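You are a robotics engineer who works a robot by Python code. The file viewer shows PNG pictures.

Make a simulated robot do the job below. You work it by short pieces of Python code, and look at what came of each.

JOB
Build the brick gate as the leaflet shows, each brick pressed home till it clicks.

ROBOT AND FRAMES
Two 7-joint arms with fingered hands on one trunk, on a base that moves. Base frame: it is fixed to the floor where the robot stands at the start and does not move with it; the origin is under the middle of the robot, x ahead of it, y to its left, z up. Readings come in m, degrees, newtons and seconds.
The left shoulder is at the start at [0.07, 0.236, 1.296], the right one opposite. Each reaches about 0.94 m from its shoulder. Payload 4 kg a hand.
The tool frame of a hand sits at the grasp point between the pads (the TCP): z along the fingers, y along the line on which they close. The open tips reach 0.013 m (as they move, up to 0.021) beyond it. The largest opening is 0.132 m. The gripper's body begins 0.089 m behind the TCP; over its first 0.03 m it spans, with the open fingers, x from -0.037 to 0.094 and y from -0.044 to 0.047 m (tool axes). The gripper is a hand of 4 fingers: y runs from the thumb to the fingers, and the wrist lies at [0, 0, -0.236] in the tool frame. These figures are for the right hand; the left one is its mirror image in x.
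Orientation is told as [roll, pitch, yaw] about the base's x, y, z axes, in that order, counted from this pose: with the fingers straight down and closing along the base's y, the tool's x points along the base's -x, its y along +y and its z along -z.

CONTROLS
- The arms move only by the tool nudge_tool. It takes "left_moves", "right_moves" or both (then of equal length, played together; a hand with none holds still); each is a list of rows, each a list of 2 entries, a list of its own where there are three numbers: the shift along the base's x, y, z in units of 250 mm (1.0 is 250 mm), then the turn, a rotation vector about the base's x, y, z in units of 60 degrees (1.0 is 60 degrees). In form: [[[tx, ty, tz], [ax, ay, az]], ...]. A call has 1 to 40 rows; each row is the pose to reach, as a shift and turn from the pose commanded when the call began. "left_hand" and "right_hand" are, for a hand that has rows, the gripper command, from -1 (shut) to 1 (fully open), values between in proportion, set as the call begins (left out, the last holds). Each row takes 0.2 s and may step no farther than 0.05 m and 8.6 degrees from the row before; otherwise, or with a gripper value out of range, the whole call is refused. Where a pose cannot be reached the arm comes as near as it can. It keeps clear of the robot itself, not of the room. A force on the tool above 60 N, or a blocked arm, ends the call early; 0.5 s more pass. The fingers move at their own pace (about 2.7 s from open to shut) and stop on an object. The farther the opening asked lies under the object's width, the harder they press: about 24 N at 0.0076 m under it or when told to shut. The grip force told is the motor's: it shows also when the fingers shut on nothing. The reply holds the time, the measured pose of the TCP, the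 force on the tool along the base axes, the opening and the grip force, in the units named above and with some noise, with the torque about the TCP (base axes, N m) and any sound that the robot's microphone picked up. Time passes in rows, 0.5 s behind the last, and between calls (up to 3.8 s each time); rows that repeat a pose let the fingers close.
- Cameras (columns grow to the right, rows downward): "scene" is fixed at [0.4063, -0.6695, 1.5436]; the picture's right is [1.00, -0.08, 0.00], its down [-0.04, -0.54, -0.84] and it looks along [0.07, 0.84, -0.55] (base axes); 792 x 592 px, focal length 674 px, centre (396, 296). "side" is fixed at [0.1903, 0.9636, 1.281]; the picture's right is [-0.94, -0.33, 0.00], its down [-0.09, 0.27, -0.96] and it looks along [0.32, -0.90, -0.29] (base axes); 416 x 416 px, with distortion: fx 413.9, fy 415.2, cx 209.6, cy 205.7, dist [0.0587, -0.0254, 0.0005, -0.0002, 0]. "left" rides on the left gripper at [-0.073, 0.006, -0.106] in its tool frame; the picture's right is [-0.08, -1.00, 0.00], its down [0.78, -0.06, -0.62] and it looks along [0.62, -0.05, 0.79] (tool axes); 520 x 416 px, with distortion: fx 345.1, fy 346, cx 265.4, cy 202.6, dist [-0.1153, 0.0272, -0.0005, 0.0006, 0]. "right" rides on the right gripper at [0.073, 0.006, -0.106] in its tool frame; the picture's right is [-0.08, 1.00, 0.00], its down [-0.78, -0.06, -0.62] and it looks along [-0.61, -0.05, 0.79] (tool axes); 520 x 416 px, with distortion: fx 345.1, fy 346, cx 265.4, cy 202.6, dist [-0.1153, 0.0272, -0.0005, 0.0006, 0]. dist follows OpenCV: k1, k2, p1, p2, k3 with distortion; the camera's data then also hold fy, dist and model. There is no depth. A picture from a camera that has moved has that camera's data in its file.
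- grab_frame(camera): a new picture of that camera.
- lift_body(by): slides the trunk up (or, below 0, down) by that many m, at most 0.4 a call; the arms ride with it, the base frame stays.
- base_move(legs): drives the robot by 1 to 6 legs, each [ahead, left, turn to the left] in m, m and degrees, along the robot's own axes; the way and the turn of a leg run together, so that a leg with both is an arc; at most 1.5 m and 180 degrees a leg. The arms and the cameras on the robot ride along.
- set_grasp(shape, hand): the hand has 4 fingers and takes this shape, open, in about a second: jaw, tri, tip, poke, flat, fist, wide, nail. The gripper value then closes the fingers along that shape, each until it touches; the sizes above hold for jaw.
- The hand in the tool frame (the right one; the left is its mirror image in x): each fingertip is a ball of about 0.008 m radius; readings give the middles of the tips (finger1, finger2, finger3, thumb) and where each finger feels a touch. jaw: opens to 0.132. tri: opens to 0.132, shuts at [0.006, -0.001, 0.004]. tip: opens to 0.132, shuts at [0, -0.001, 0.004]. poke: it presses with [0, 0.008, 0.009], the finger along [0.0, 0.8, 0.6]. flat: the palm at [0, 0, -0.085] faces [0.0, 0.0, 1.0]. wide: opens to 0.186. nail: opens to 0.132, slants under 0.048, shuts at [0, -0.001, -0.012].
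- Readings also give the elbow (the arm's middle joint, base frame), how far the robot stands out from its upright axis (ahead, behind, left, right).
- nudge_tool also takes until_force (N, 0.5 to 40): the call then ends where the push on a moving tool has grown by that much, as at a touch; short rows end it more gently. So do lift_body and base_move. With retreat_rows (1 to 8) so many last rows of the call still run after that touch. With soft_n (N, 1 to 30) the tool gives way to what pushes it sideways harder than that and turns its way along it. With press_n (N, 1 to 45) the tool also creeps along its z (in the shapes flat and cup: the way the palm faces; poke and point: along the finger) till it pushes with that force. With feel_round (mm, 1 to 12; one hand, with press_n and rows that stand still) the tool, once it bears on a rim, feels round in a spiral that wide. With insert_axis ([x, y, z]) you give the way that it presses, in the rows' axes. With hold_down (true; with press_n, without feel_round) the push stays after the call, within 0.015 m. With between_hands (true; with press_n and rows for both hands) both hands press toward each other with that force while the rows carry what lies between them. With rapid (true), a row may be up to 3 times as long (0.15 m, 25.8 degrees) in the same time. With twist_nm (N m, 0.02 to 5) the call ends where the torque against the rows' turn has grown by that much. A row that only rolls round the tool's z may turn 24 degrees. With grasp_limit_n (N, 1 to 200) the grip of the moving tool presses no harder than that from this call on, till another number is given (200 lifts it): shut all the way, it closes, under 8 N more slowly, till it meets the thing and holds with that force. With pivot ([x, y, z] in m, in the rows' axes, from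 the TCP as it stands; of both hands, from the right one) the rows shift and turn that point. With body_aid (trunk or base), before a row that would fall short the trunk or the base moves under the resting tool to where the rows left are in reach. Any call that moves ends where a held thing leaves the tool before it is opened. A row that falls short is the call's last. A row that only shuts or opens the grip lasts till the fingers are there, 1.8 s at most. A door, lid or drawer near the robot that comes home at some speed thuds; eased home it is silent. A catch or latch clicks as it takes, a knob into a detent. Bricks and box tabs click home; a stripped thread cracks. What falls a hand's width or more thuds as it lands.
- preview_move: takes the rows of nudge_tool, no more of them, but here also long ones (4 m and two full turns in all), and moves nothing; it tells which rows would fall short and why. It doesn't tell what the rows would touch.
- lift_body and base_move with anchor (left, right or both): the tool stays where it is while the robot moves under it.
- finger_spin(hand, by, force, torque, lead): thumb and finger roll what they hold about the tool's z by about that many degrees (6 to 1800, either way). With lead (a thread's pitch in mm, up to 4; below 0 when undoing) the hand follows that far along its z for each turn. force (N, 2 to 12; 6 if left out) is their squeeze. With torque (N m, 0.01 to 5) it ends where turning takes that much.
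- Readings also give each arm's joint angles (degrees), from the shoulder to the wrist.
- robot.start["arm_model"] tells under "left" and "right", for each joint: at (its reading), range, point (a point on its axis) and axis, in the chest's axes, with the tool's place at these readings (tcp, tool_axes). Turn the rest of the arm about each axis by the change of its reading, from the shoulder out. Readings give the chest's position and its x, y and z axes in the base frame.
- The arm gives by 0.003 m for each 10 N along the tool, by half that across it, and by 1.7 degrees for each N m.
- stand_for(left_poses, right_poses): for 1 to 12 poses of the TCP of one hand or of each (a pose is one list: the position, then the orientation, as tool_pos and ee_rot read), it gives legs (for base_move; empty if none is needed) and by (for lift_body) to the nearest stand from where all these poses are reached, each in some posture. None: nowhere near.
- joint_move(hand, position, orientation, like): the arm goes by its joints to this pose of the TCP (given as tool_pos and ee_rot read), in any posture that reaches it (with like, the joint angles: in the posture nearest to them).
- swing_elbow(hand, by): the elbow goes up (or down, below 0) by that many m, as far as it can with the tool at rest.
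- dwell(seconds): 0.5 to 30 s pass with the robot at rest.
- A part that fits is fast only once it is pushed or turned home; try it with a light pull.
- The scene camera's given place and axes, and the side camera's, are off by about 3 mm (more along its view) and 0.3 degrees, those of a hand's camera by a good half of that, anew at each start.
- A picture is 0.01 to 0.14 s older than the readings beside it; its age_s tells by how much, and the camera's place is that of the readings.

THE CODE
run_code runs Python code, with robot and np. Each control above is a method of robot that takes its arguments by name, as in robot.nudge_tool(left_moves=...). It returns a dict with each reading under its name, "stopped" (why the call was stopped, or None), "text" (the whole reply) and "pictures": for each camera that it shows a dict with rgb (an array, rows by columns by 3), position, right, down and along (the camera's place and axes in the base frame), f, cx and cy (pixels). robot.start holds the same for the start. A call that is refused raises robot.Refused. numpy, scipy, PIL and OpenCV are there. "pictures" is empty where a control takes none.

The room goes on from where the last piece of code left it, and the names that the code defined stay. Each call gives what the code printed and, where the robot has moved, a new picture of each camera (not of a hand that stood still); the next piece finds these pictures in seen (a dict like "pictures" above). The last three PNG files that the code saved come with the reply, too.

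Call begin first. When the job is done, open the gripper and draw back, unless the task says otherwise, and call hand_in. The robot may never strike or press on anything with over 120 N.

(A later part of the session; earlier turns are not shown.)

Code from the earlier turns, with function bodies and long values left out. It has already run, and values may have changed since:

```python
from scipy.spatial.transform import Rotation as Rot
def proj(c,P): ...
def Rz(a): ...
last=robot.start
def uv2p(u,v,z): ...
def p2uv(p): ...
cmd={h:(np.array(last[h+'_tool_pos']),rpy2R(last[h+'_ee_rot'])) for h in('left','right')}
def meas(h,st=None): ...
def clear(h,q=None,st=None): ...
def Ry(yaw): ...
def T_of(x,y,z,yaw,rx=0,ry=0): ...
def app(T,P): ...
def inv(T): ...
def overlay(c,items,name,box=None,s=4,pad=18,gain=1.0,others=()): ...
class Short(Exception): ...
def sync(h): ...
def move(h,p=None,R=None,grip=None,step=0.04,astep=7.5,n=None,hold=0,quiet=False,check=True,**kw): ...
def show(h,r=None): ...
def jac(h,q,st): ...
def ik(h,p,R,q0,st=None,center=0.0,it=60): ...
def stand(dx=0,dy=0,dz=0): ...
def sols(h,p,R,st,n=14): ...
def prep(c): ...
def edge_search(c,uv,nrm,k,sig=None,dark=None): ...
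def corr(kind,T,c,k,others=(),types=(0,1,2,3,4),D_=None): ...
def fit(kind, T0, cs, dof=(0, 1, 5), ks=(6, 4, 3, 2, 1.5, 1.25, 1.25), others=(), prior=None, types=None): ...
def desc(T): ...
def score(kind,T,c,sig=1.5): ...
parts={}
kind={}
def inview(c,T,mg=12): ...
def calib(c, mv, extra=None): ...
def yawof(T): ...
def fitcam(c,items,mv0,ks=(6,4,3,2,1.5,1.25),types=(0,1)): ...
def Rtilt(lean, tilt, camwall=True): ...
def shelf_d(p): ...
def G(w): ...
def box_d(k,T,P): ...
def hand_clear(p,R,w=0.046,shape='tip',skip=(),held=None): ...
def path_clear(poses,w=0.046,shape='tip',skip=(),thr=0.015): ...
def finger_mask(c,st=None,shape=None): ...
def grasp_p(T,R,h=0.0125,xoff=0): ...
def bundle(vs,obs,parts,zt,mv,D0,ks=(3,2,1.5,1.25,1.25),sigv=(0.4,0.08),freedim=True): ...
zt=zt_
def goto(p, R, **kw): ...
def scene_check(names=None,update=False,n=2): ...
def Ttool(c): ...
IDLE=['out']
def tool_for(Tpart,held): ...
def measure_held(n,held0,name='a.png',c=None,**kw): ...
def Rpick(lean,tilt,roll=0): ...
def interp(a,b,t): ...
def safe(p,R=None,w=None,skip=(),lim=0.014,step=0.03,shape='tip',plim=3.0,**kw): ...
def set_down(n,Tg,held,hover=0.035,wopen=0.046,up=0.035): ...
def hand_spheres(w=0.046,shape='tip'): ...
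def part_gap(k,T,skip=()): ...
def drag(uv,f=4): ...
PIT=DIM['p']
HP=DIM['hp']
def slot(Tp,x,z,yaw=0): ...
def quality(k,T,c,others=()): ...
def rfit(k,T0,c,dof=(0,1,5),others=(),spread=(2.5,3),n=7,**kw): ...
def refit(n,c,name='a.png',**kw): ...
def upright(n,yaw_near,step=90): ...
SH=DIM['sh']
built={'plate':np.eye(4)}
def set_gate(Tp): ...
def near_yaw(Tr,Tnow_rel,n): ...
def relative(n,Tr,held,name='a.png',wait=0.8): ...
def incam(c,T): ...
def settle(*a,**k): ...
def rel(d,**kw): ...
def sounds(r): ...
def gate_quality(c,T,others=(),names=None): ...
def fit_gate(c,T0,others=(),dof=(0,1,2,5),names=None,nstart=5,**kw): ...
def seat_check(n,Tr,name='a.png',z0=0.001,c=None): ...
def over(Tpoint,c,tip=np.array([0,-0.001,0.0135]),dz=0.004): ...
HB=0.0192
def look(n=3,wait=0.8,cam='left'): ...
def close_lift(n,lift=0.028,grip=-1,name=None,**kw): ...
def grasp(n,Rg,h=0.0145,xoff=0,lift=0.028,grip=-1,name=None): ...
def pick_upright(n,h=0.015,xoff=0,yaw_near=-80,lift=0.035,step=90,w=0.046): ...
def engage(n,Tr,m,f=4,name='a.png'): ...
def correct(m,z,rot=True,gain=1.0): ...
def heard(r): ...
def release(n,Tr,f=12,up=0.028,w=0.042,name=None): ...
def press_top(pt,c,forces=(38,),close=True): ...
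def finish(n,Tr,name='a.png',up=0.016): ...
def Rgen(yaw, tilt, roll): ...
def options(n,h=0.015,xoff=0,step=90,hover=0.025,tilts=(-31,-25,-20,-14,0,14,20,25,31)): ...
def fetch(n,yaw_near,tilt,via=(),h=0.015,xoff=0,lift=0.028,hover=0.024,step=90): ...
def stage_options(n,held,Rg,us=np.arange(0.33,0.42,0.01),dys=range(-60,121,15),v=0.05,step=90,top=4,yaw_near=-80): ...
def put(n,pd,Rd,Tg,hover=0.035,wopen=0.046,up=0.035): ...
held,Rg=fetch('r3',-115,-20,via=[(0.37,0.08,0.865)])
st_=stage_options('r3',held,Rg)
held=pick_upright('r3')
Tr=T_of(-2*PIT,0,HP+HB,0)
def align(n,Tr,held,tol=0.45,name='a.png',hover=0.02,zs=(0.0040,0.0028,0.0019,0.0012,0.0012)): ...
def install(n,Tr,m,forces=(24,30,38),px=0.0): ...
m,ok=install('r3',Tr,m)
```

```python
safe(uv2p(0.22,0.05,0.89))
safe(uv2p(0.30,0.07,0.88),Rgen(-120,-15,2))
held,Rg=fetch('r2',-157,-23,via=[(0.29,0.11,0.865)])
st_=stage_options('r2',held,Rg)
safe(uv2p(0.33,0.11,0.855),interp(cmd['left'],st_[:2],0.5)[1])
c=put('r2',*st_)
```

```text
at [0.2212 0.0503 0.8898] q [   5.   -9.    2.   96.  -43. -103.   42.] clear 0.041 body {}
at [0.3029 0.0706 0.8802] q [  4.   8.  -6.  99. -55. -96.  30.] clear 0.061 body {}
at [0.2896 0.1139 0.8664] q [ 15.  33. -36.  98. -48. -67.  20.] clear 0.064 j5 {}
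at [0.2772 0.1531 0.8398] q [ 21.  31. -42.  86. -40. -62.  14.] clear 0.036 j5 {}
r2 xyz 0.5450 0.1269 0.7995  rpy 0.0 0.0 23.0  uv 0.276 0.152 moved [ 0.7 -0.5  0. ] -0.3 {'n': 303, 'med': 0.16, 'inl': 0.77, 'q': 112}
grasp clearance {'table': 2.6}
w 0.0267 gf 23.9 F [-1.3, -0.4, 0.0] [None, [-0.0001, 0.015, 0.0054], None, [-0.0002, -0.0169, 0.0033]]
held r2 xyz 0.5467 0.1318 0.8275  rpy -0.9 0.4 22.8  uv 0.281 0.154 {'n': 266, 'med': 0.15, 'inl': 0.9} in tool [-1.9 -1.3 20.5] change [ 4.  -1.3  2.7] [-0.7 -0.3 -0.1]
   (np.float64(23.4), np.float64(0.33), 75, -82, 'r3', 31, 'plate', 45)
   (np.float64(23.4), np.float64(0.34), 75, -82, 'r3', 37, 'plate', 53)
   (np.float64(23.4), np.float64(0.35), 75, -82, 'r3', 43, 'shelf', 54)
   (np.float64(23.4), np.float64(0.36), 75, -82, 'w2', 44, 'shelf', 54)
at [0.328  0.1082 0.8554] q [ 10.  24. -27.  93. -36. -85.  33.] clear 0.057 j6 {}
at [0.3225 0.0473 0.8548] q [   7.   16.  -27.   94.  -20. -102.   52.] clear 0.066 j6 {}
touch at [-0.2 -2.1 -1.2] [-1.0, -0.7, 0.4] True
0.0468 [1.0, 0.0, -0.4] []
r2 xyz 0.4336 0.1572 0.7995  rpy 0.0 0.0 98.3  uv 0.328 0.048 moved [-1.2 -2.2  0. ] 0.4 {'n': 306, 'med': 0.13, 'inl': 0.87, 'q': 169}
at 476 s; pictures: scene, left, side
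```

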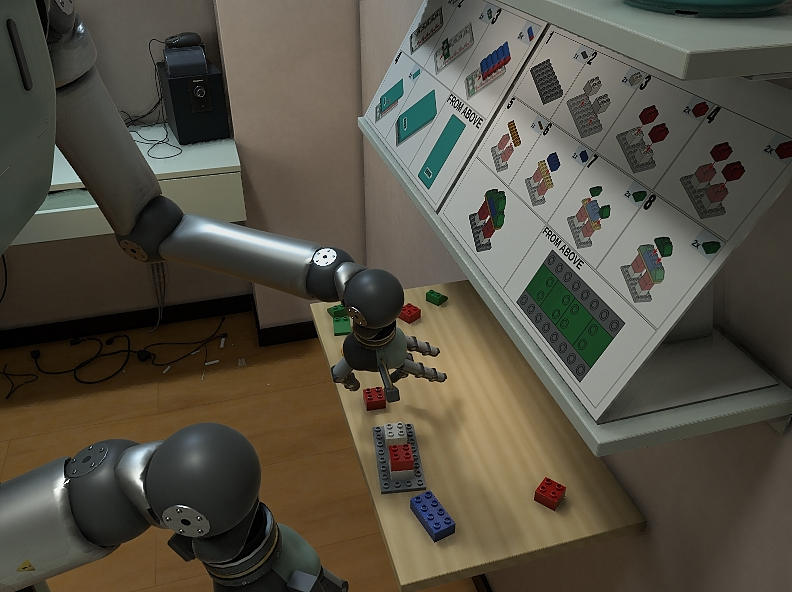

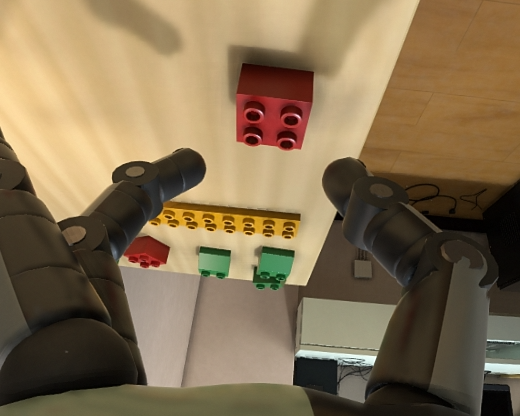

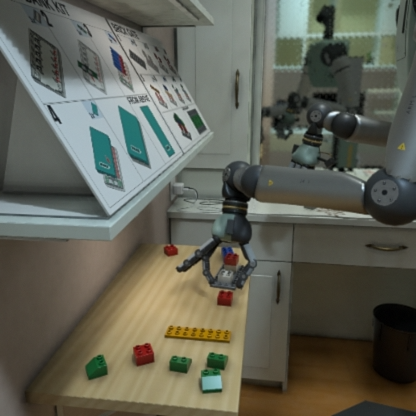

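```python
def refit(n,c,name='a.png',**kw):
    T,inf=rfit(kind[n],parts[n],c,**kw)
    T,inf=fit(kind[n],T,[c],dof=(0,1,2,5),ks=(2,1.5,1.25,1.25),others=kw.get('others',()))
    print(n,desc(T),'moved',((T-parts[n])[:3,3]*1000).round(1),round(yawof(T)-yawof(parts[n]),1),inf);parts[n]=T
    if name: overlay(c,[(kind[n],T)],name,s=None,pad=50)
    return T
held=pick_upright('r2')
Tr=T_of(2*PIT,0,HP+HB,0)
m=align('r2',Tr,held,name='b.png')
if np.abs(m['off'][:2]).max()<0.7: m,ok=install('r2',Tr,m);print(ok)
```

```text
at [0.3274 0.0486 0.8571] q [ -0.  -4.  10.  98. -24. -98.  21.] clear 0.04 j6 {}
r2 xyz 0.4327 0.1564 0.7983  rpy 0.0 0.0 98.2  uv 0.328 0.047 moved [-0.9 -0.8 -1.2] -0.1 {'n': 333, 'med': 0.16, 'inl': 0.88}
grasp clearance {'table': 5.3}
w 0.028 gf 24.2 F [-0.1, 0.2, -0.3] [None, [0.0002, 0.0154, 0.0041], None, [0.0002, -0.0172, 0.0035]]
held r2 xyz 0.4317 0.1551 0.8338  rpy -0.0 -0.7 98.2  uv 0.326 0.046 {'n': 278, 'med': 0.13, 'inl': 0.92} in tool [ 1.2 -0.5 15.9] change [ 1.2 -1.5 -3.1] [-0.   0.7  0.1]
seat clearance {'w2': 8.2}
at [0.3252 0.0453 0.8614] q [ -1.  -3.   8.  99. -23. -98.  22.] clear 0.043 j6 {}
at [0.2308 0.0584 0.8616] q [  4.  -4.  -4.  93. -21. -98.  28.] clear 0.031 j6 {}
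off (plate axes) mm [ 1.31  0.3  13.66] deg [ 0.8  0.1 -0.3] | in-hand change [-0.1  0.5 -0.2] 0.91 | gate moved [ 1.2 -0.8 -0.4] -0.1 {'n': 881, 'med': 0.15, 'inl': 0.88}
  asked (plate axes) [-1.21 -0.09 -5.46] [0.0, 0.1, -0.7] None
off (plate axes) mm [ 0.76 -0.62  7.89] deg [ 0.6  0.1 -0.2] | in-hand change [0.1 0.  0.1] 0.93 | gate moved [-0.3  0.6  0.2] 0.1 {'n': 815, 'med': 0.15, 'inl': 0.87}
  asked (plate axes) [-0.49  0.41 -0.88] [0.9, -0.2, 0.2] None
off (plate axes) mm [ 0.28 -0.57  6.79] deg [ 0.6  0.1 -0.2] | in-hand change [-0. -0. -0.] 0.92 | gate moved [-0.2 -0.1 -0.8] -0.0 {'n': 814, 'med': 0.14, 'inl': 0.88}
  asked (plate axes) [-0.18  0.37 -0.68] [0.4, -0.7, 0.9] None
off (plate axes) mm [-0.06  0.81  6.18] deg [ 0.4  0.1 -0.3] | in-hand change [ 0.1 -0.   0.1] 0.95 | gate moved [0.5 0.1 1. ] 0.2 {'n': 798, 'med': 0.14, 'inl': 0.87}
  asked (plate axes) [ 0.04 -0.53 -0.77] [-0.2, 0.4, -0.1] None
off (plate axes) mm [-0.37 -0.05  5.44] deg [ 0.5  0.1 -0.2] | in-hand change [-0. -0. -0.] 0.94 | gate moved [ 0.2  1.4 -0.3] -0.2 {'n': 791, 'med': 0.14, 'inl': 0.89}
Traceback (most recent call last):
  File "code67", line 10, in <module>
    m=align('r2',Tr,held,name='b.png')
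  File "code64", line 17, in align
    if name: overlay(m['c'],[(kind[n],m['Th'])]+[(kind[k],m['Tp']@built[k]) for k in built],name,s=3,box=(130,30,400,340))
             ~~~~~~~^^^^^^^^^^^^^^^^^^^^^^^^^^^^^^^^^^^^^^^^^^^^^^^^^^^^^^^^^^^^^^^^^^^^^^^^^^^^^^^^^^^^^^^^^^^^^^^^^^^^^^
  File "code11", line 74, in overlay
    P,Tg,ty,vis=visible(k,T,c,[it for j,it in enumerate(items) if j!=i]+list(others));uvs.append(proj(c,app(T,P[vis])))
                                                                                                 ~~~~^^^^^^^^^^^^^^^^^
  File "code2", line 20, in proj
    uv=uv.reshape(-1,2)
       ^^^^^^^^^^
AttributeError: 'NoneType' object has no attribute 'reshape'
at 497 s; pictures: scene, left, side
```

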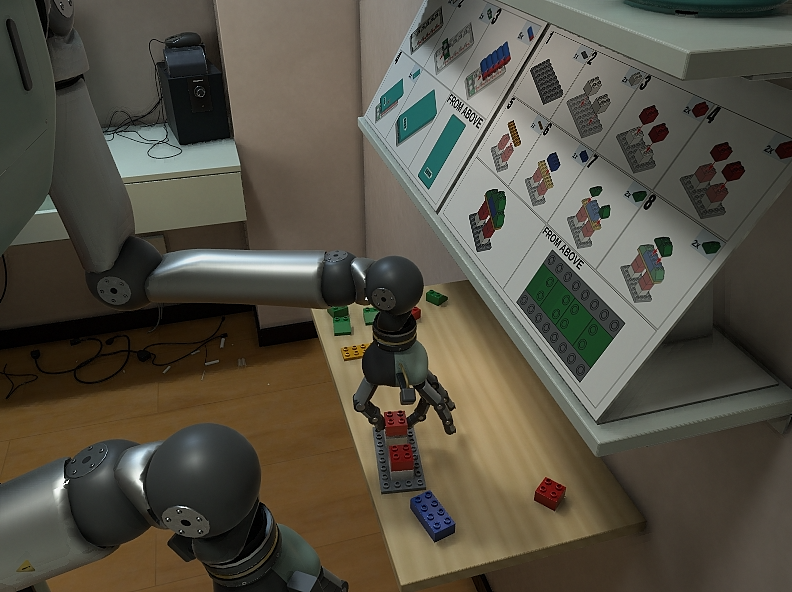

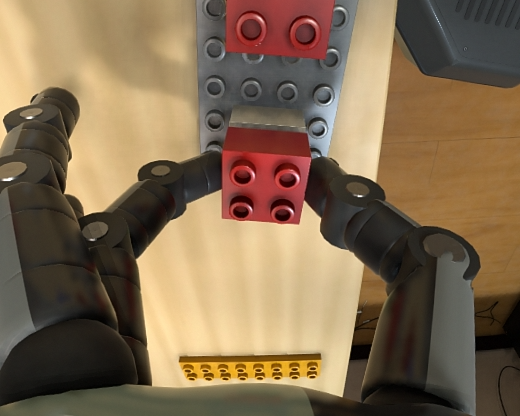

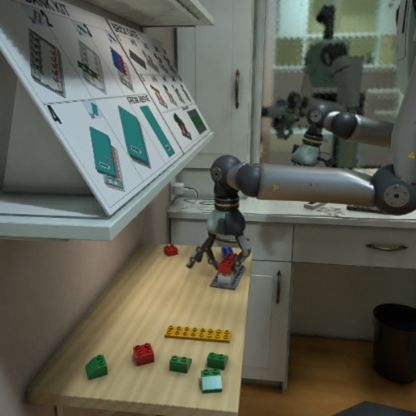

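```python
_proj=proj
def proj(c,P):
    if np.ndim(P)>1 and len(P)==0: return np.zeros((0,2))
    return _proj(c,P)
m=relative('r2',Tr,held,'b.png')
if np.abs(m['off'][:2]).max()<0.7: m,ok=install('r2',Tr,m);print(ok)
```

```text
off (plate axes) mm [-0.38 -0.08  5.37] deg [ 0.5  0.1 -0.2] | in-hand change [-0.   0.5 -0.1] 0.94 | gate moved [-0.  -0.1 -0.1] -0.0 {'n': 782, 'med': 0.13, 'inl': 0.89}
stop True [0.4, 1.6, -0.3] ["stopped in row 8 (left hand): the force on the tool changed by as much as was asked; the commanded pose now lies on the row's line, as far along as the tool got"]
off (plate axes) mm [-1.61  0.43  3.99] deg [ 0.6 -0.2 -0.3] | in-hand change [-0.6 -0.  -0.7] 0.84 | gate moved [ 0.1 -0.4 -0.2] -0.1 {'n': 767, 'med': 0.14, 'inl': 0.89}
NOT ENGAGED
False
at 501 s; pictures: scene, side, b.png, a.png
```

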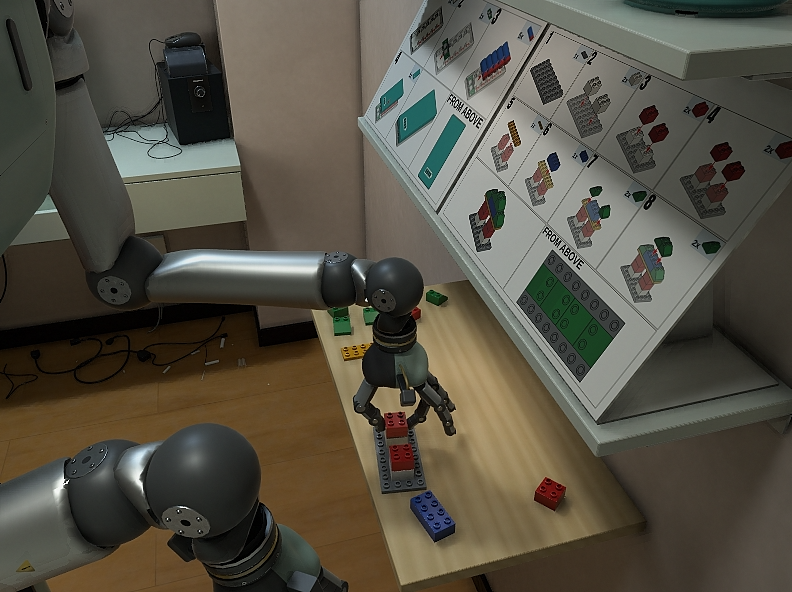

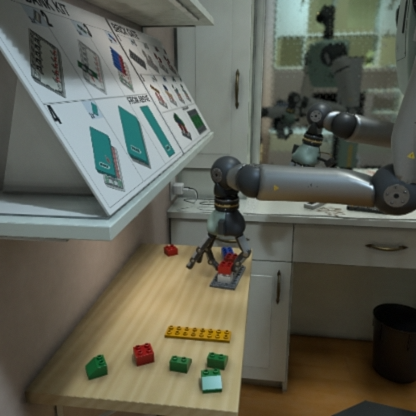

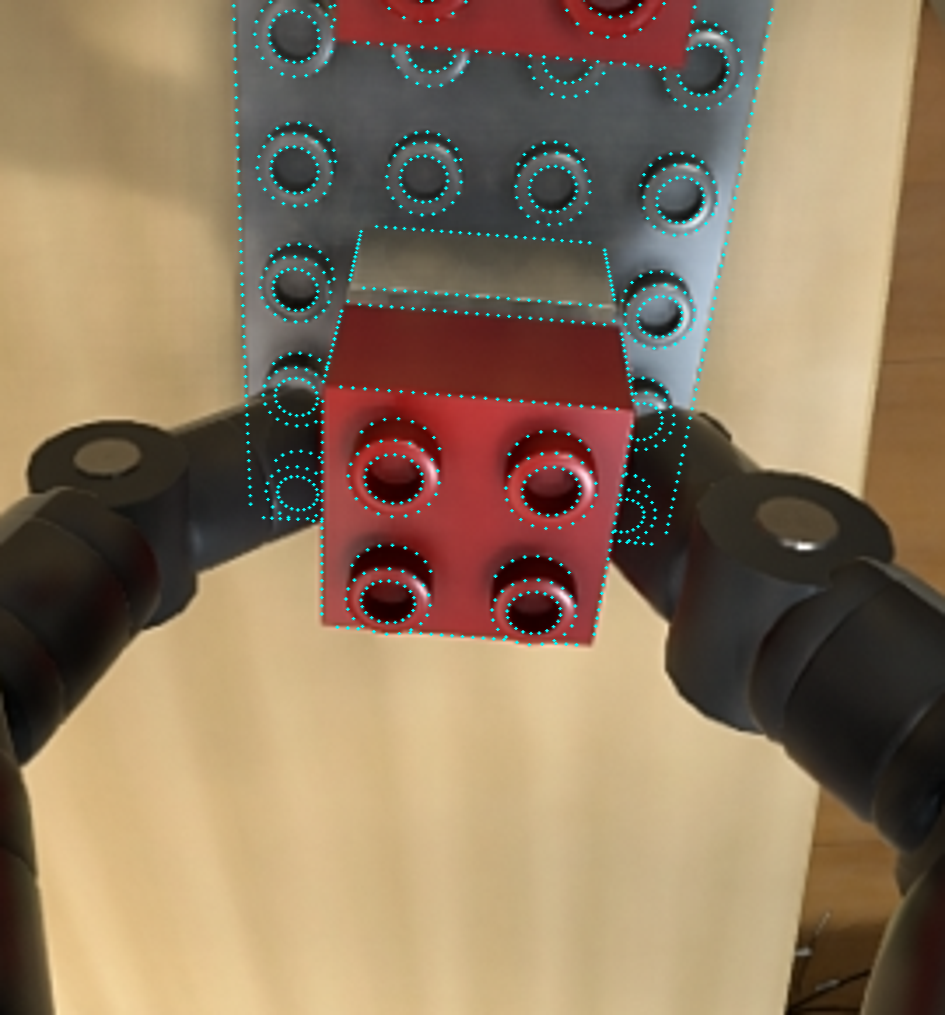

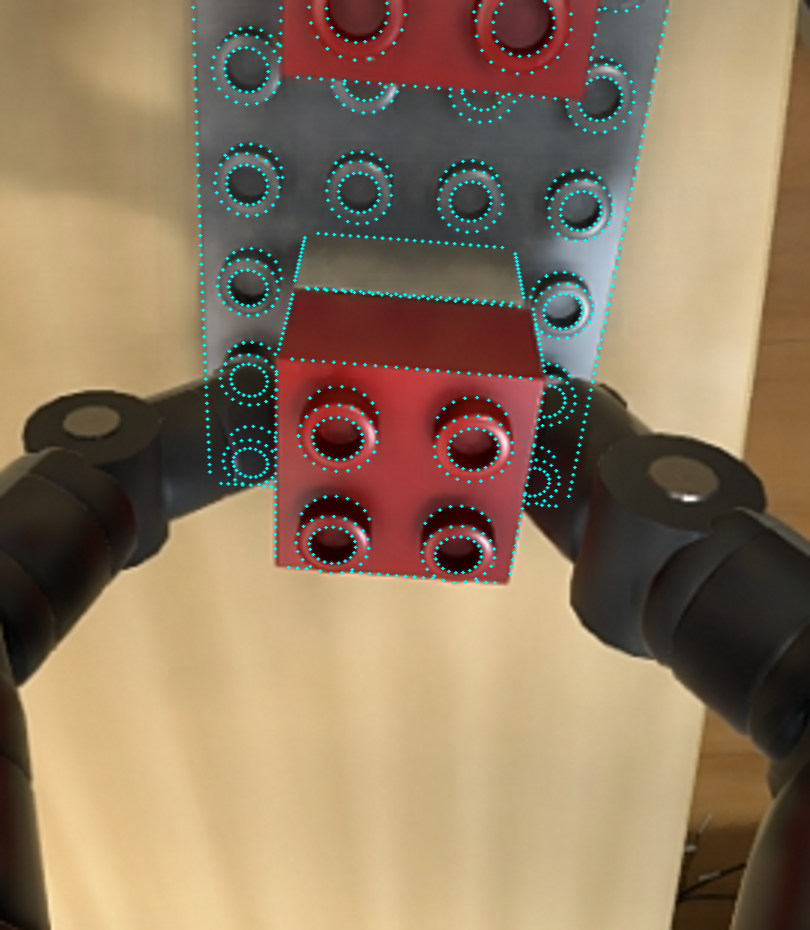

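```python
def relative(n,Tr,held,name='a.png',wait=0.8,pw=0.0):
    c=look(3,wait);Th,inf=fit(kind[n],Ttool(c)@held,[c],dof=range(6),ks=(5,4,3,2,1.5,1.25,1.25))
    Th2,inf_=fit(kind[n],Ttool(c)@held,[c],dof=range(6),ks=(1.5,1.25,1.25))
    if quality(kind[n],Th2,c)>=0.97*quality(kind[n],Th,c): Th,inf=Th2,inf_
    Tp,inf2=fit_gate(c,parts['plate'],[(kind[n],Th)]);Tt=Tp@near_yaw(Tr,inv(Tp)@Th,n)
    Ep=Tp[:3,:3].T@(Th[:3,3]-Tt[:3,3])*1000;ang=np.degrees(Rot.from_matrix(Tp[:3,:3].T@Th[:3,:3]@Tt[:3,:3].T@Tp[:3,:3]).as_rotvec())
    h=inv(Ttool(c))@Th
    print('off mm',Ep.round(2),'deg',ang.round(1),'| in-hand',((h-held)[:3,3]*1000).round(1),inf['inl'],'| gate',p2uv(Tp[:3,3]).round(4),round(yawof(Tp),1),inf2['inl'],'F',last.get('left_mean force'))
    if name: overlay(c,[(kind[n],Th)]+[(kind[m],Tp@built[m]) for m in built],name,s=3,box=(130,30,400,340))
    Tp2=Tp.copy();Tp2[2,3]=zt;set_gate(Tp2)
    return dict(c=c,Th=Th,Tt=Tt,Tp=Tp,held=h,off=Ep,ang=ang)
hgood=held.copy();hgood[:3,3]+=[0,0.0005,-0.0001]
m=relative('r2',Tr,hgood,None)
def nudge_to(m,gain=0.7,dz=0.0):
    d=-m['Tp'][:3,:3]@np.r_[m['off'][:2]*gain,0]/1000;r=rel(d+[0,0,dz],step=0.0005,hold=2,quiet=True,until_force=4);print('  shift',(-m['off'][:2]*gain).round(2),dz,r['stopped'] and 'TOUCH')
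nudge_to(m,0.8,0.0003)
m=relative('r2',Tr,m['held'])
```

```text
off mm [-1.61  0.43  4.  ] deg [ 0.5 -0.2 -0.3] | in-hand [-0.6 -0.  -0.7] 0.84 | gate [0.2012 0.0535 0.7994] 92.8 0.89 F [0.19, -0.77, 1.16]
  shift [ 1.29 -0.35] 0.0003 None
off mm [ 0.48 -0.    3.08] deg [ 0.6 -0.  -0.3] | in-hand [ 0.6 -0.   0.7] 0.93 | gate [0.2018 0.0524 0.7991] 92.8 0.88 F [-0.4, -0.22, 0.59]
at 504 s; pictures: scene, side, a.png
```

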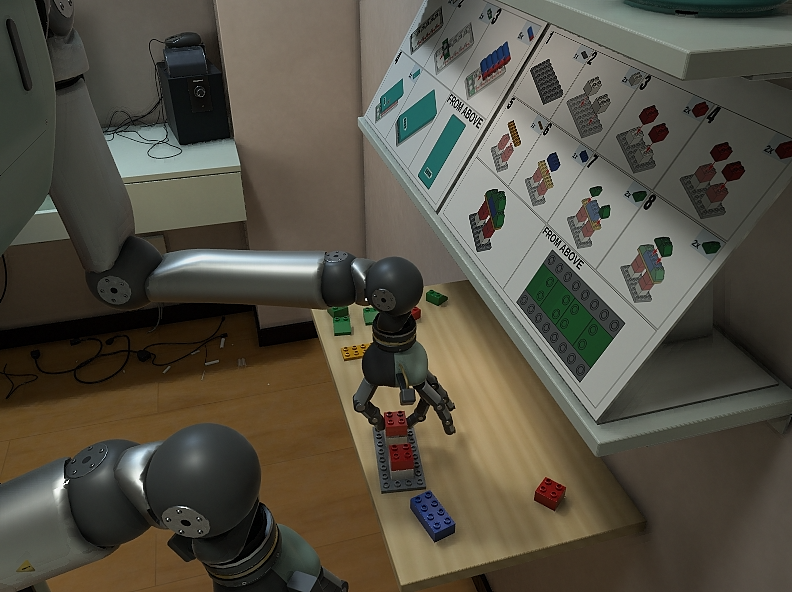

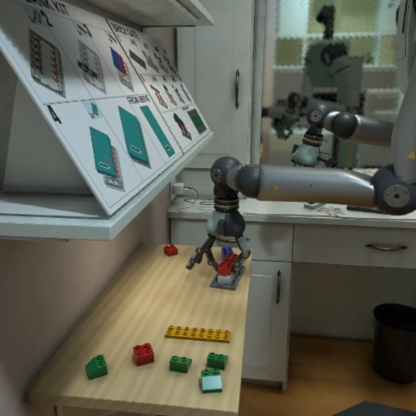

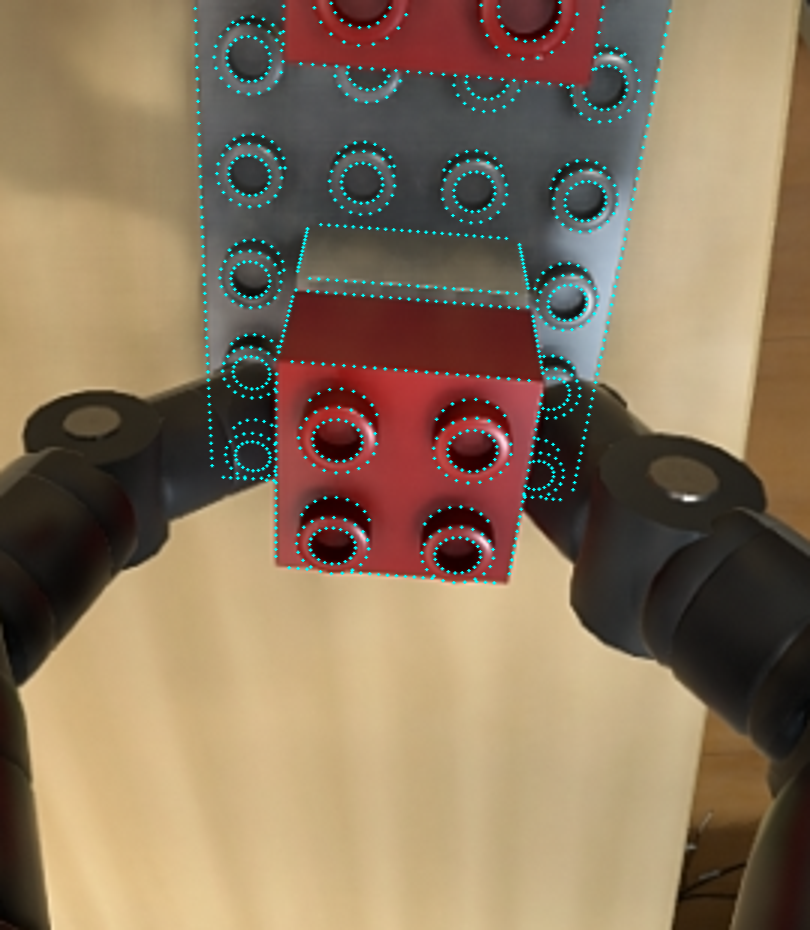

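```python
def engaged(m): return np.abs(m['off'][:2]).max()<0.8 and m['off'][2]<3.6 and np.abs(m['ang']).max()<2
def home(n,Tr,forces=(24,30,38),px=0.0,f=10):
    s_=release(n,Tr,f=f)
    hh=(HP if kind[n]=='p28' else HB)+SH+0.003
    H_=press_top(app(s_['Tp']@Tr,np.array([px,0,hh])),s_['c'],forces)
    s_=finish(n,Tr)
    if H_: built[n]=Tr.copy();set_gate(parts['plate'])
    return bool(H_)
def get_engaged(n,Tr,m):
    if m['off'][2]>6.2:
        correct(m,SH+0.0012,rot=False,gain=0.65);m=relative(n,Tr,m['held'],None)
    for i in range(3):
        d=-m['Tp'][:3,:3]@np.r_[m['off'][:2]*0.3,0]/1000
        r=rel(d+[0,0,-0.007],step=0.0006,until_force=3.5,quiet=True);print('  down: stop',bool(r['stopped']),r['left_force'],heard(r))
        m=relative(n,Tr,m['held'],None)
        if engaged(m): break
        if np.abs(m['off'][:2]).max()>2.5: break
        nudge_to(m,0.75,0.0003);m=relative(n,Tr,m['held'],None)
        if engaged(m): break
    overlay(m['c'],[(kind[n],m['Th'])]+[(kind[k],m['Tp']@built[k]) for k in built],'b.png',s=2.5,box=(130,30,400,340))
    return m
print(home('r2',Tr))
```

```text
seat [0.6, -0.2, 1.5] ['heard: click']
open [-0.7, 1.1, 0.6] 0.0414 []
r2 z,tilt only off mm [ 0.    0.   -0.02] deg [ 0.1 -0.   0. ] | r2 free off mm [ 0.14 -0.   -0.29] deg [ 0.1 -0.1 -0.1] | 0.84 gate xyz 0.4637 0.0338 0.8002  rpy 0.0 0.0 92.8  uv 0.201 0.054 {'n': 940, 'med': 0.16, 'inl': 0.86}
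press 24 reached [0.5, -0.2, 1.8] sank -0.4 []
press 30 reached [0.8, -0.8, 3.2] sank 1.1 []
press 38 reached [0.9, 0.4, 6.4] sank 1.3 []
r2 z,tilt only off mm [0.   0.   0.03] deg [ 0.2 -0.1  0. ] | r2 free off mm [ 0.2 -0.1 -0.3] deg [-0.1 -0.2 -0. ] | 0.86 gate xyz 0.4661 0.0334 0.7998  rpy 0.0 0.0 92.7  uv 0.200 0.056 {'n': 870, 'med': 0.17, 'inl': 0.84}
False
at 535 s; pictures: scene, left, side, a.png
```

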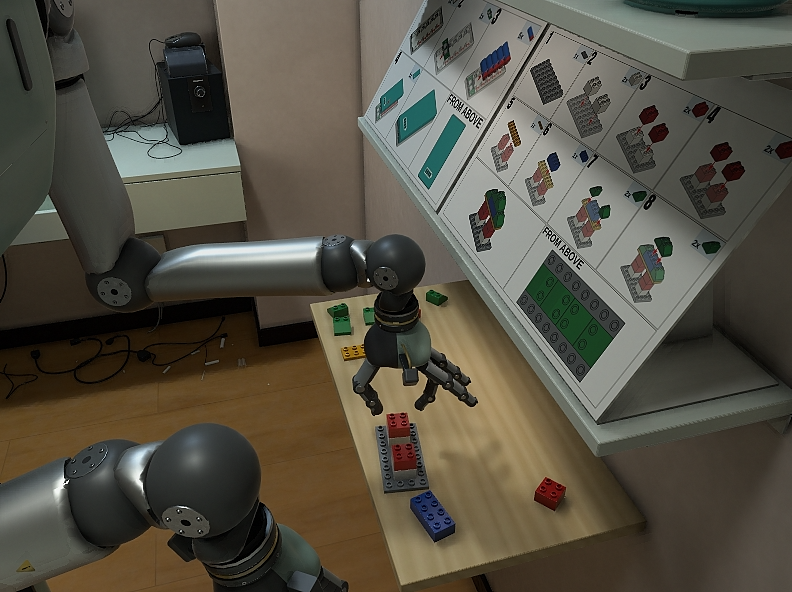

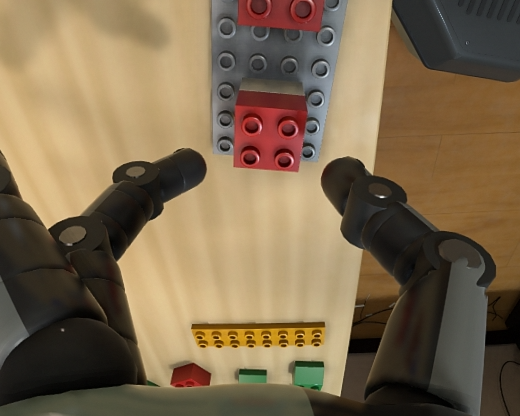

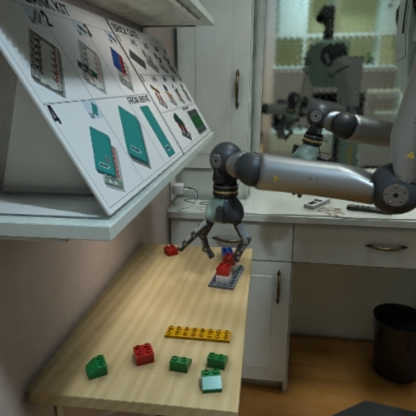

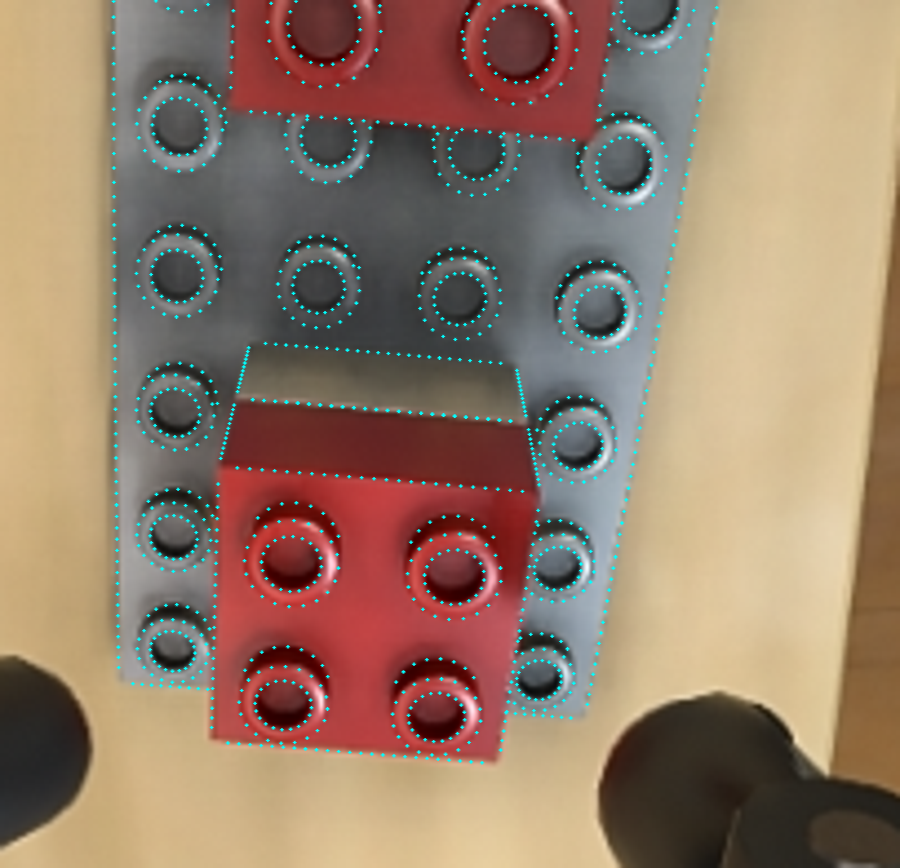

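```python
built['r2']=Tr.copy();set_gate(parts['plate'])
CLICKS=[]
def release(n,Tr,f=12,up=0.028,w=0.042,name=None):
    CLICKS.clear()
    if f: r=rel([0,0,-0.013],step=0.0008,until_force=f,quiet=True);print('seat',r['left_force'],heard(r));CLICKS.extend(heard(r))
    r=move('left',grip=G(w),hold=4,quiet=True);print('open',r['left_force'],r['left_gripper_width'],heard(r));CLICKS.extend(heard(r))
    rel([0,0,up],step=0.006,quiet=True)
    return seat_check(n,Tr,name)
def home(n,Tr,forces=(22,30,38),px=0.0,f=12):
    s_=release(n,Tr,f=f,name='a.png');H_=list(CLICKS)
    dz=s_['T'][2,3]-(s_['Tp']@Tr)[2,3]
    if not (H_ and dz<0.0005):
        hh=(HP if kind[n]=='p28' else HB)+SH+0.003
        H_+=press_top(app(s_['Tp']@Tr,np.array([px,0,hh])),s_['c'],forces)
        s_=finish(n,Tr)
    if H_: built[n]=Tr.copy();set_gate(parts['plate'])
    return H_
IDLE[0]='out'
safe(uv2p(0.36,0.05,0.89))
safe(uv2p(0.46,0.08,0.87),Rgen(-125,-22,3))
held,Rg=fetch('r4',-139,-27,via=[(0.52,0.13,0.852)],lift=0.027)
st_=stage_options('r4',held,Rg,us=np.arange(0.36,0.40,0.01))
safe(uv2p(0.46,0.12,0.853),interp(cmd['left'],st_[:2],0.3)[1])
c=put('r4',*st_)
```

```text
at [0.3619 0.0501 0.8872] q [  -0.   -6.   16.  104.  -24. -102.    8.] clear 0.043 body {}
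at [0.4596 0.0796 0.8679] q [ -9.  24.  -0. 104. -32. -79.   3.] clear 0.079 body {}
at [0.5182 0.1309 0.852 ] q [ -7.  36.  -4.  94. -31. -59.  -4.] clear 0.069 j6 {'g3': 14.3}
at [0.5438 0.1692 0.8419] q [  0.  36.  -5.  84. -31. -55.  -7.] clear 0.038 j6 {'g3': 13.1}
r4 xyz 0.5135 0.3957 0.7976  rpy 0.0 0.0 40.6  uv 0.546 0.174 moved [ 1.2  1.8 -1.9] -0.1 {'n': 310, 'med': 0.13, 'inl': 0.94}
grasp clearance {'table': -0.5}
touch 0.0004092544084803862 [None, None, None, [-0.0063, -0.0353, 0.0142]]
w 0.0277 gf 11.0 F [0.6, 0.3, 0.3] [None, [-0.0006, 0.0158, 0.0049], None, [0.0006, -0.0162, 0.0035]]
held r4 xyz 0.5128 0.3974 0.8264  rpy -0.6 -0.1 41.0  uv 0.548 0.174 {'n': 256, 'med': 0.11, 'inl': 0.94} in tool [-9.5 -0.9 15.9] change [ 0.1  1.3 -0.3] [-0.2  0.2 -0.6]
   (np.float64(23.4), np.float64(0.36), 45, -94, 'r2', 26, 'shelf', 54)
   (np.float64(23.4), np.float64(0.37), 45, -94, 'r2', 27, 'shelf', 54)
   (np.float64(23.4), np.float64(0.38), 45, -94, 'r2', 29, 'yel', 48)
   (np.float64(23.4), np.float64(0.39), 45, -94, 'r2', 34, 'yel', 38)
at [0.4577 0.1205 0.8511] q [ -3.  32. -15.  97. -17. -73.   3.] clear 0.068 j6 {}
at [0.3576 0.0509 0.8526] q [  7.  27. -40.  98.   4. -98.  29.] clear 0.09 j6 {}
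touch at [ 1.1 -2.  -0.1] [0.0, 0.4, -0.7] True
0.0475 [-1.3, -0.4, 2.4] []
r4 xyz 0.4298 0.1869 0.7996  rpy 0.0 0.0 85.8  uv 0.358 0.051 moved [ 1.  -1.9  0. ] -0.3 {'n': 313, 'med': 0.1, 'inl': 0.96}
at 564 s; pictures: scene, left, side
```

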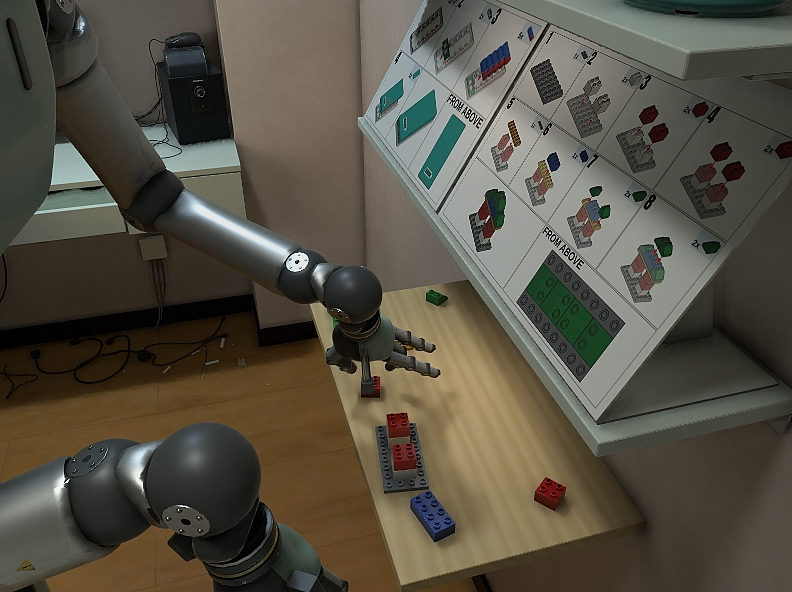

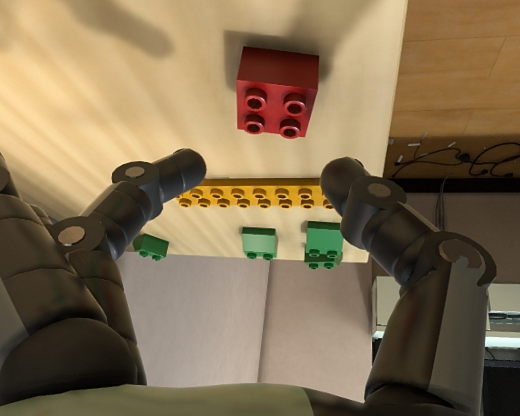

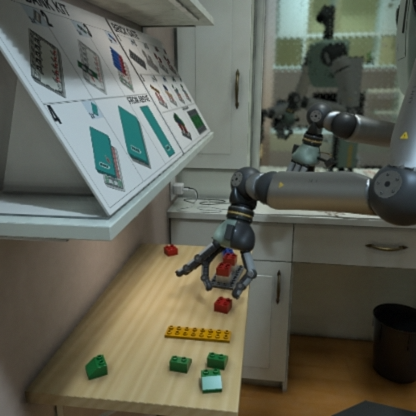

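```python
_refit=refit
def refit(n,c,name='a.png',**kw):
    T=_refit(n,c,name,**kw);parts[n][2,3]=zt;return parts[n]
held=pick_upright('r4',h=0.0145)
Tr=T_of(-2*PIT,0,HP+2*HB,0)
m=align('r4',Tr,held,name=None)
m=get_engaged('r4',Tr,m)
if engaged(m): print(home('r4',Tr))
```

```text
at [0.3568 0.0501 0.8575] q [ -2.  -1.   7.  99.  -4. -97.  -9.] clear 0.041 j6 {}
r4 xyz 0.4288 0.1860 0.7987  rpy 0.0 0.0 86.0  uv 0.357 0.049 moved [-1.  -0.9 -0.8] 0.2 {'n': 325, 'med': 0.16, 'inl': 0.92}
grasp clearance {'table': 6.0}
w 0.029 gf 23.7 F [0.6, -0.2, 0.0] [None, [0.0001, 0.0168, 0.0037], None, [-0.0002, -0.0147, 0.0028]]
held r4 xyz 0.4273 0.1871 0.8347  rpy 0.7 -0.4 85.9  uv 0.359 0.048 {'n': 282, 'med': 0.11, 'inl': 0.94} in tool [ 1.2  1.2 17.7] change [ 1.2  0.2 -0.8] [ 0.8  0.5 -0.1]
seat clearance {'r3': 8.9}
at [0.3566 0.0492 0.8812] q [  -2.   -1.    7.  103.   -4. -101.   -9.] clear 0.041 j6 {}
at [0.167  0.0517 0.8805] q [  7.  -2. -21.  92.   4. -99.  18.] clear 0.04 j6 {}
off mm [-1.3  -1.98 12.34] deg [0.2 0.1 0.1] | in-hand [-0.2  0.1 -0.2] 0.94 | gate [0.2001 0.0571 0.7985] 92.8 0.89 F [-0.08, 0.13, -0.01]
  asked (plate axes) [ 1.15  1.83 -4.14] [0.2, -0.7, -0.8] None
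off mm [-0.93  0.25  8.85] deg [-0.2  0.1  0.3] | in-hand [ 0.  -0.1  0. ] 0.93 | gate [0.2001 0.0579 0.7995] 92.7 0.88 F [-0.09, -0.16, 0.11]
  asked (plate axes) [ 0.61 -0.16 -1.85] [0.1, 0.6, 0.0] None
off mm [0.23 0.17 7.45] deg [-0.2  0.2  0.2] | in-hand [-0.  0. -0.] 0.92 | gate [0.2006 0.0565 0.7994] 92.8 0.86 F [-0.09, 0.12, -0.05]
  asked (plate axes) [-0.15 -0.11 -2.05] [0.1, -0.4, 0.2] None
off mm [0.63 0.1  5.02] deg [-0.2  0.1  0.2] | in-hand [0.  0.  0.1] 0.94 | gate [0.2014 0.0564 0.8001] 92.8 0.88 F [0.01, 0.0, -0.18]
  down: stop True [-0.6, 0.1, 0.0] []
off mm [ 0.23 -0.    2.92] deg [-0.2 -0.7  0.2] | in-hand [ 0.1  0.  -0.2] 0.9 | gate [0.2009 0.0567 0.8006] 92.7 0.89 F [0.4, -0.12, 0.94]
seat [1.2, -0.5, 2.4] ['heard: click']
open [0.3, 0.4, 0.0] 0.0414 []
r4 z,tilt only off mm [ 0.    0.   -0.01] deg [0.1 0.2 0. ] | r4 free off mm [ 0.05 -0.02 -0.06] deg [0.1 0.1 0.2] | 0.88 gate xyz 0.4690 0.0334 0.8004  rpy 0.0 0.0 92.7  uv 0.200 0.059 {'n': 1467, 'med': 0.13, 'inl': 0.87}
['heard: click']
at 597 s; pictures: scene, left, side, b.png, a.png
```

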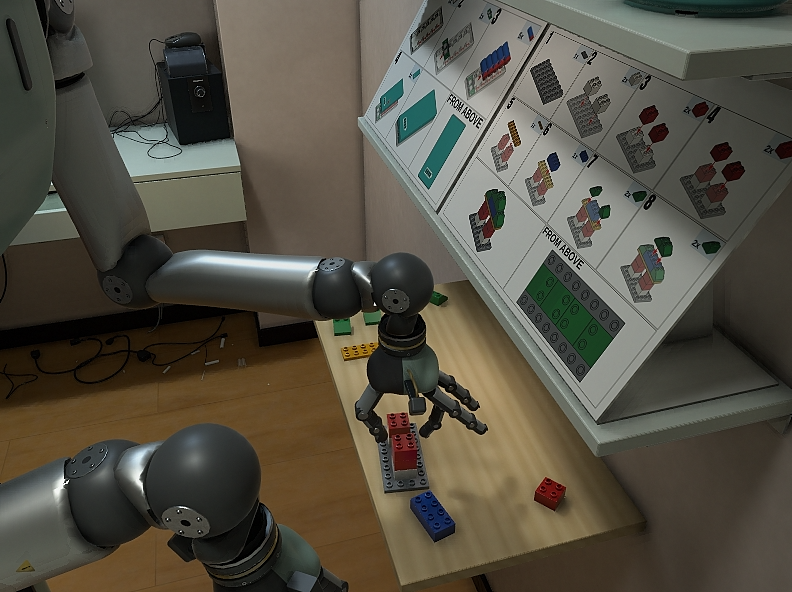

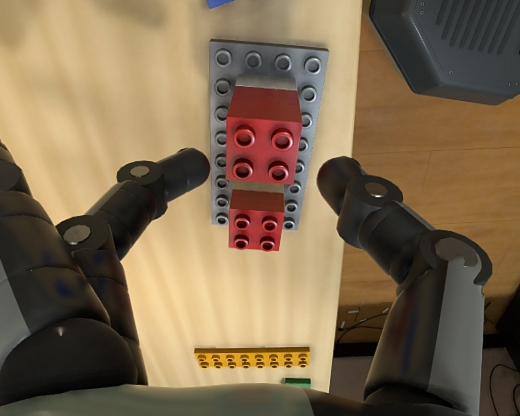

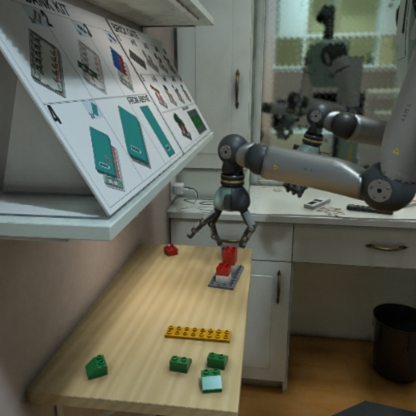

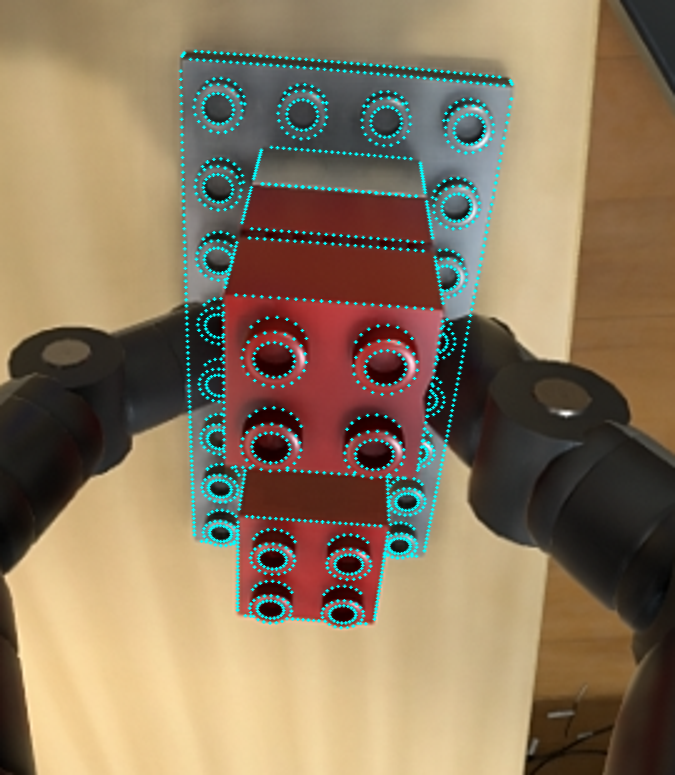

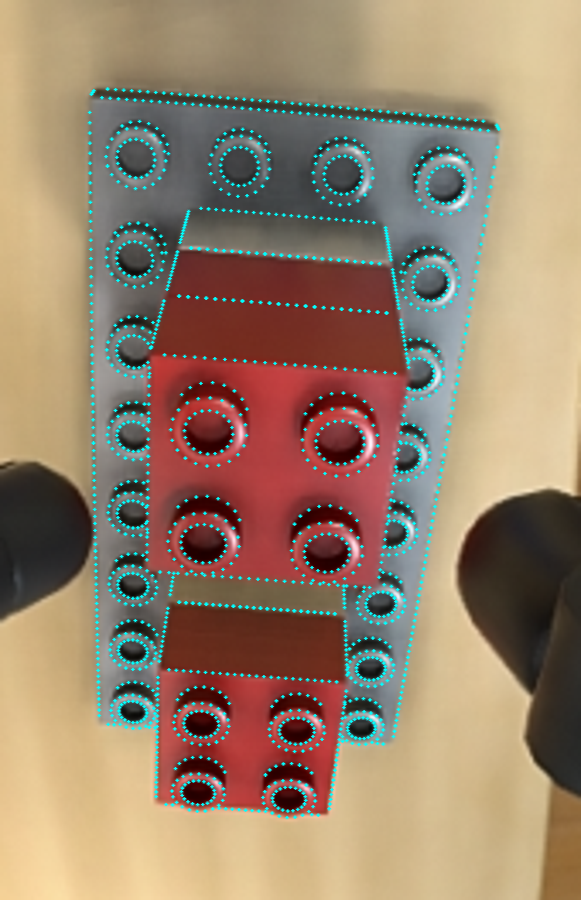

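```python
IDLE[0]='out'
safe(uv2p(0.17,0.05,0.915))
for dz in (0,-0.06,-0.12):
    st={'chest axes':last['chest axes'],'chest position':np.array(last['chest position'])+[0,0,dz]}
    for yaw,tilt in ((-41.2,31),(-221.2,-31),(-131.2,-31),(48.8,31)):
        R=Rgen(yaw,tilt,4);p=grasp_p(parts['r1'],R,h=0.015)
        q,e,mg=ik('left',p+[0,0,0.02],R,[20,0,-25,65,0,-70,np.clip(yaw+110,-160,160)],st,center=0.3)
        print(dz,yaw,q.round(),round(e,3),round(mg),clear('left',q,st))
print(desc(parts['r1']))
```

```text
at [0.1707 0.0478 0.9134] q [   7.   -2.  -21.   98.    5. -104.   18.] clear 0.04 body {'r4': 11.2}
0 -41.2 [ 29.   1. -23.  52. -26. -44.  94.] 0.0 24 {'j6': 0.025, 'j5': 0.004, 'fore': 0.011, 'body': 0.06, 'cam': 0.111}
0 -221.2 [ 37.   4. -28.  42. -39. -35. -71.] 0.0 27 {'j6': 0.025, 'j5': -0.016, 'fore': -0.026, 'body': 0.06, 'cam': 0.193}
0 -131.2 [ 48. -17. -58.  16.  -2. -60.  13.] 0.0 6 {'j6': 0.025, 'j5': 0.009, 'fore': 0.017, 'body': 0.06, 'cam': 0.193}
0 48.8 [ 52. -23. -53.   2.   3. -61. 172.] 0.069 0 {'j6': 0.024, 'j5': 0.009, 'fore': 0.019, 'body': 0.058, 'cam': 0.11}
-0.06 -41.2 [ 28.   1. -19.  64. -33. -55.  98.] 0.0 24 {'j6': 0.025, 'j5': 0.014, 'fore': 0.022, 'body': 0.06, 'cam': 0.111}
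-0.06 -221.2 [ 35.   5. -23.  55. -48. -45. -64.] 0.0 28 {'j6': 0.025, 'j5': -0.004, 'fore': -0.01, 'body': 0.06, 'cam': 0.193}
-0.06 -131.2 [ 44.  -7. -56.  45.  -2. -77.   9.] 0.0 16 {'j6': 0.025, 'j5': 0.02, 'fore': 0.026, 'body': 0.06, 'cam': 0.193}
-0.06 48.8 [ 50. -21. -47.  17.  21. -71. 162.] 0.0 2 {'j6': 0.025, 'j5': 0.023, 'fore': 0.028, 'body': 0.06, 'cam': 0.111}
-0.12 -41.2 [ 27.  -1. -12.  73. -41. -65. 102.] 0.0 22 {'j6': 0.025, 'j5': 0.025, 'fore': 0.034, 'body': 0.06, 'cam': 0.111}
-0.12 -221.2 [ 35.   4. -15.  64. -58. -55. -58.] 0.0 26 {'j6': 0.025, 'j5': 0.008, 'fore': 0.005, 'body': 0.06, 'cam': 0.193}
-0.12 -131.2 [ 43.  -4. -53.  57.   7. -87.  -2.] 0.0 19 {'j6': 0.025, 'j5': 0.038, 'fore': 0.044, 'body': 0.06, 'cam': 0.193}
-0.12 48.8 [ 48. -19. -49.  32.  44. -81. 138.] 0.0 4 {'j6': 0.025, 'j5': 0.049, 'fore': 0.052, 'body': 0.06, 'cam': 0.111}
xyz 0.6652 -0.0568 0.7995  rpy 0.0 0.0 48.8  uv 0.073 0.233
at 598 s; pictures: scene, left, side
```

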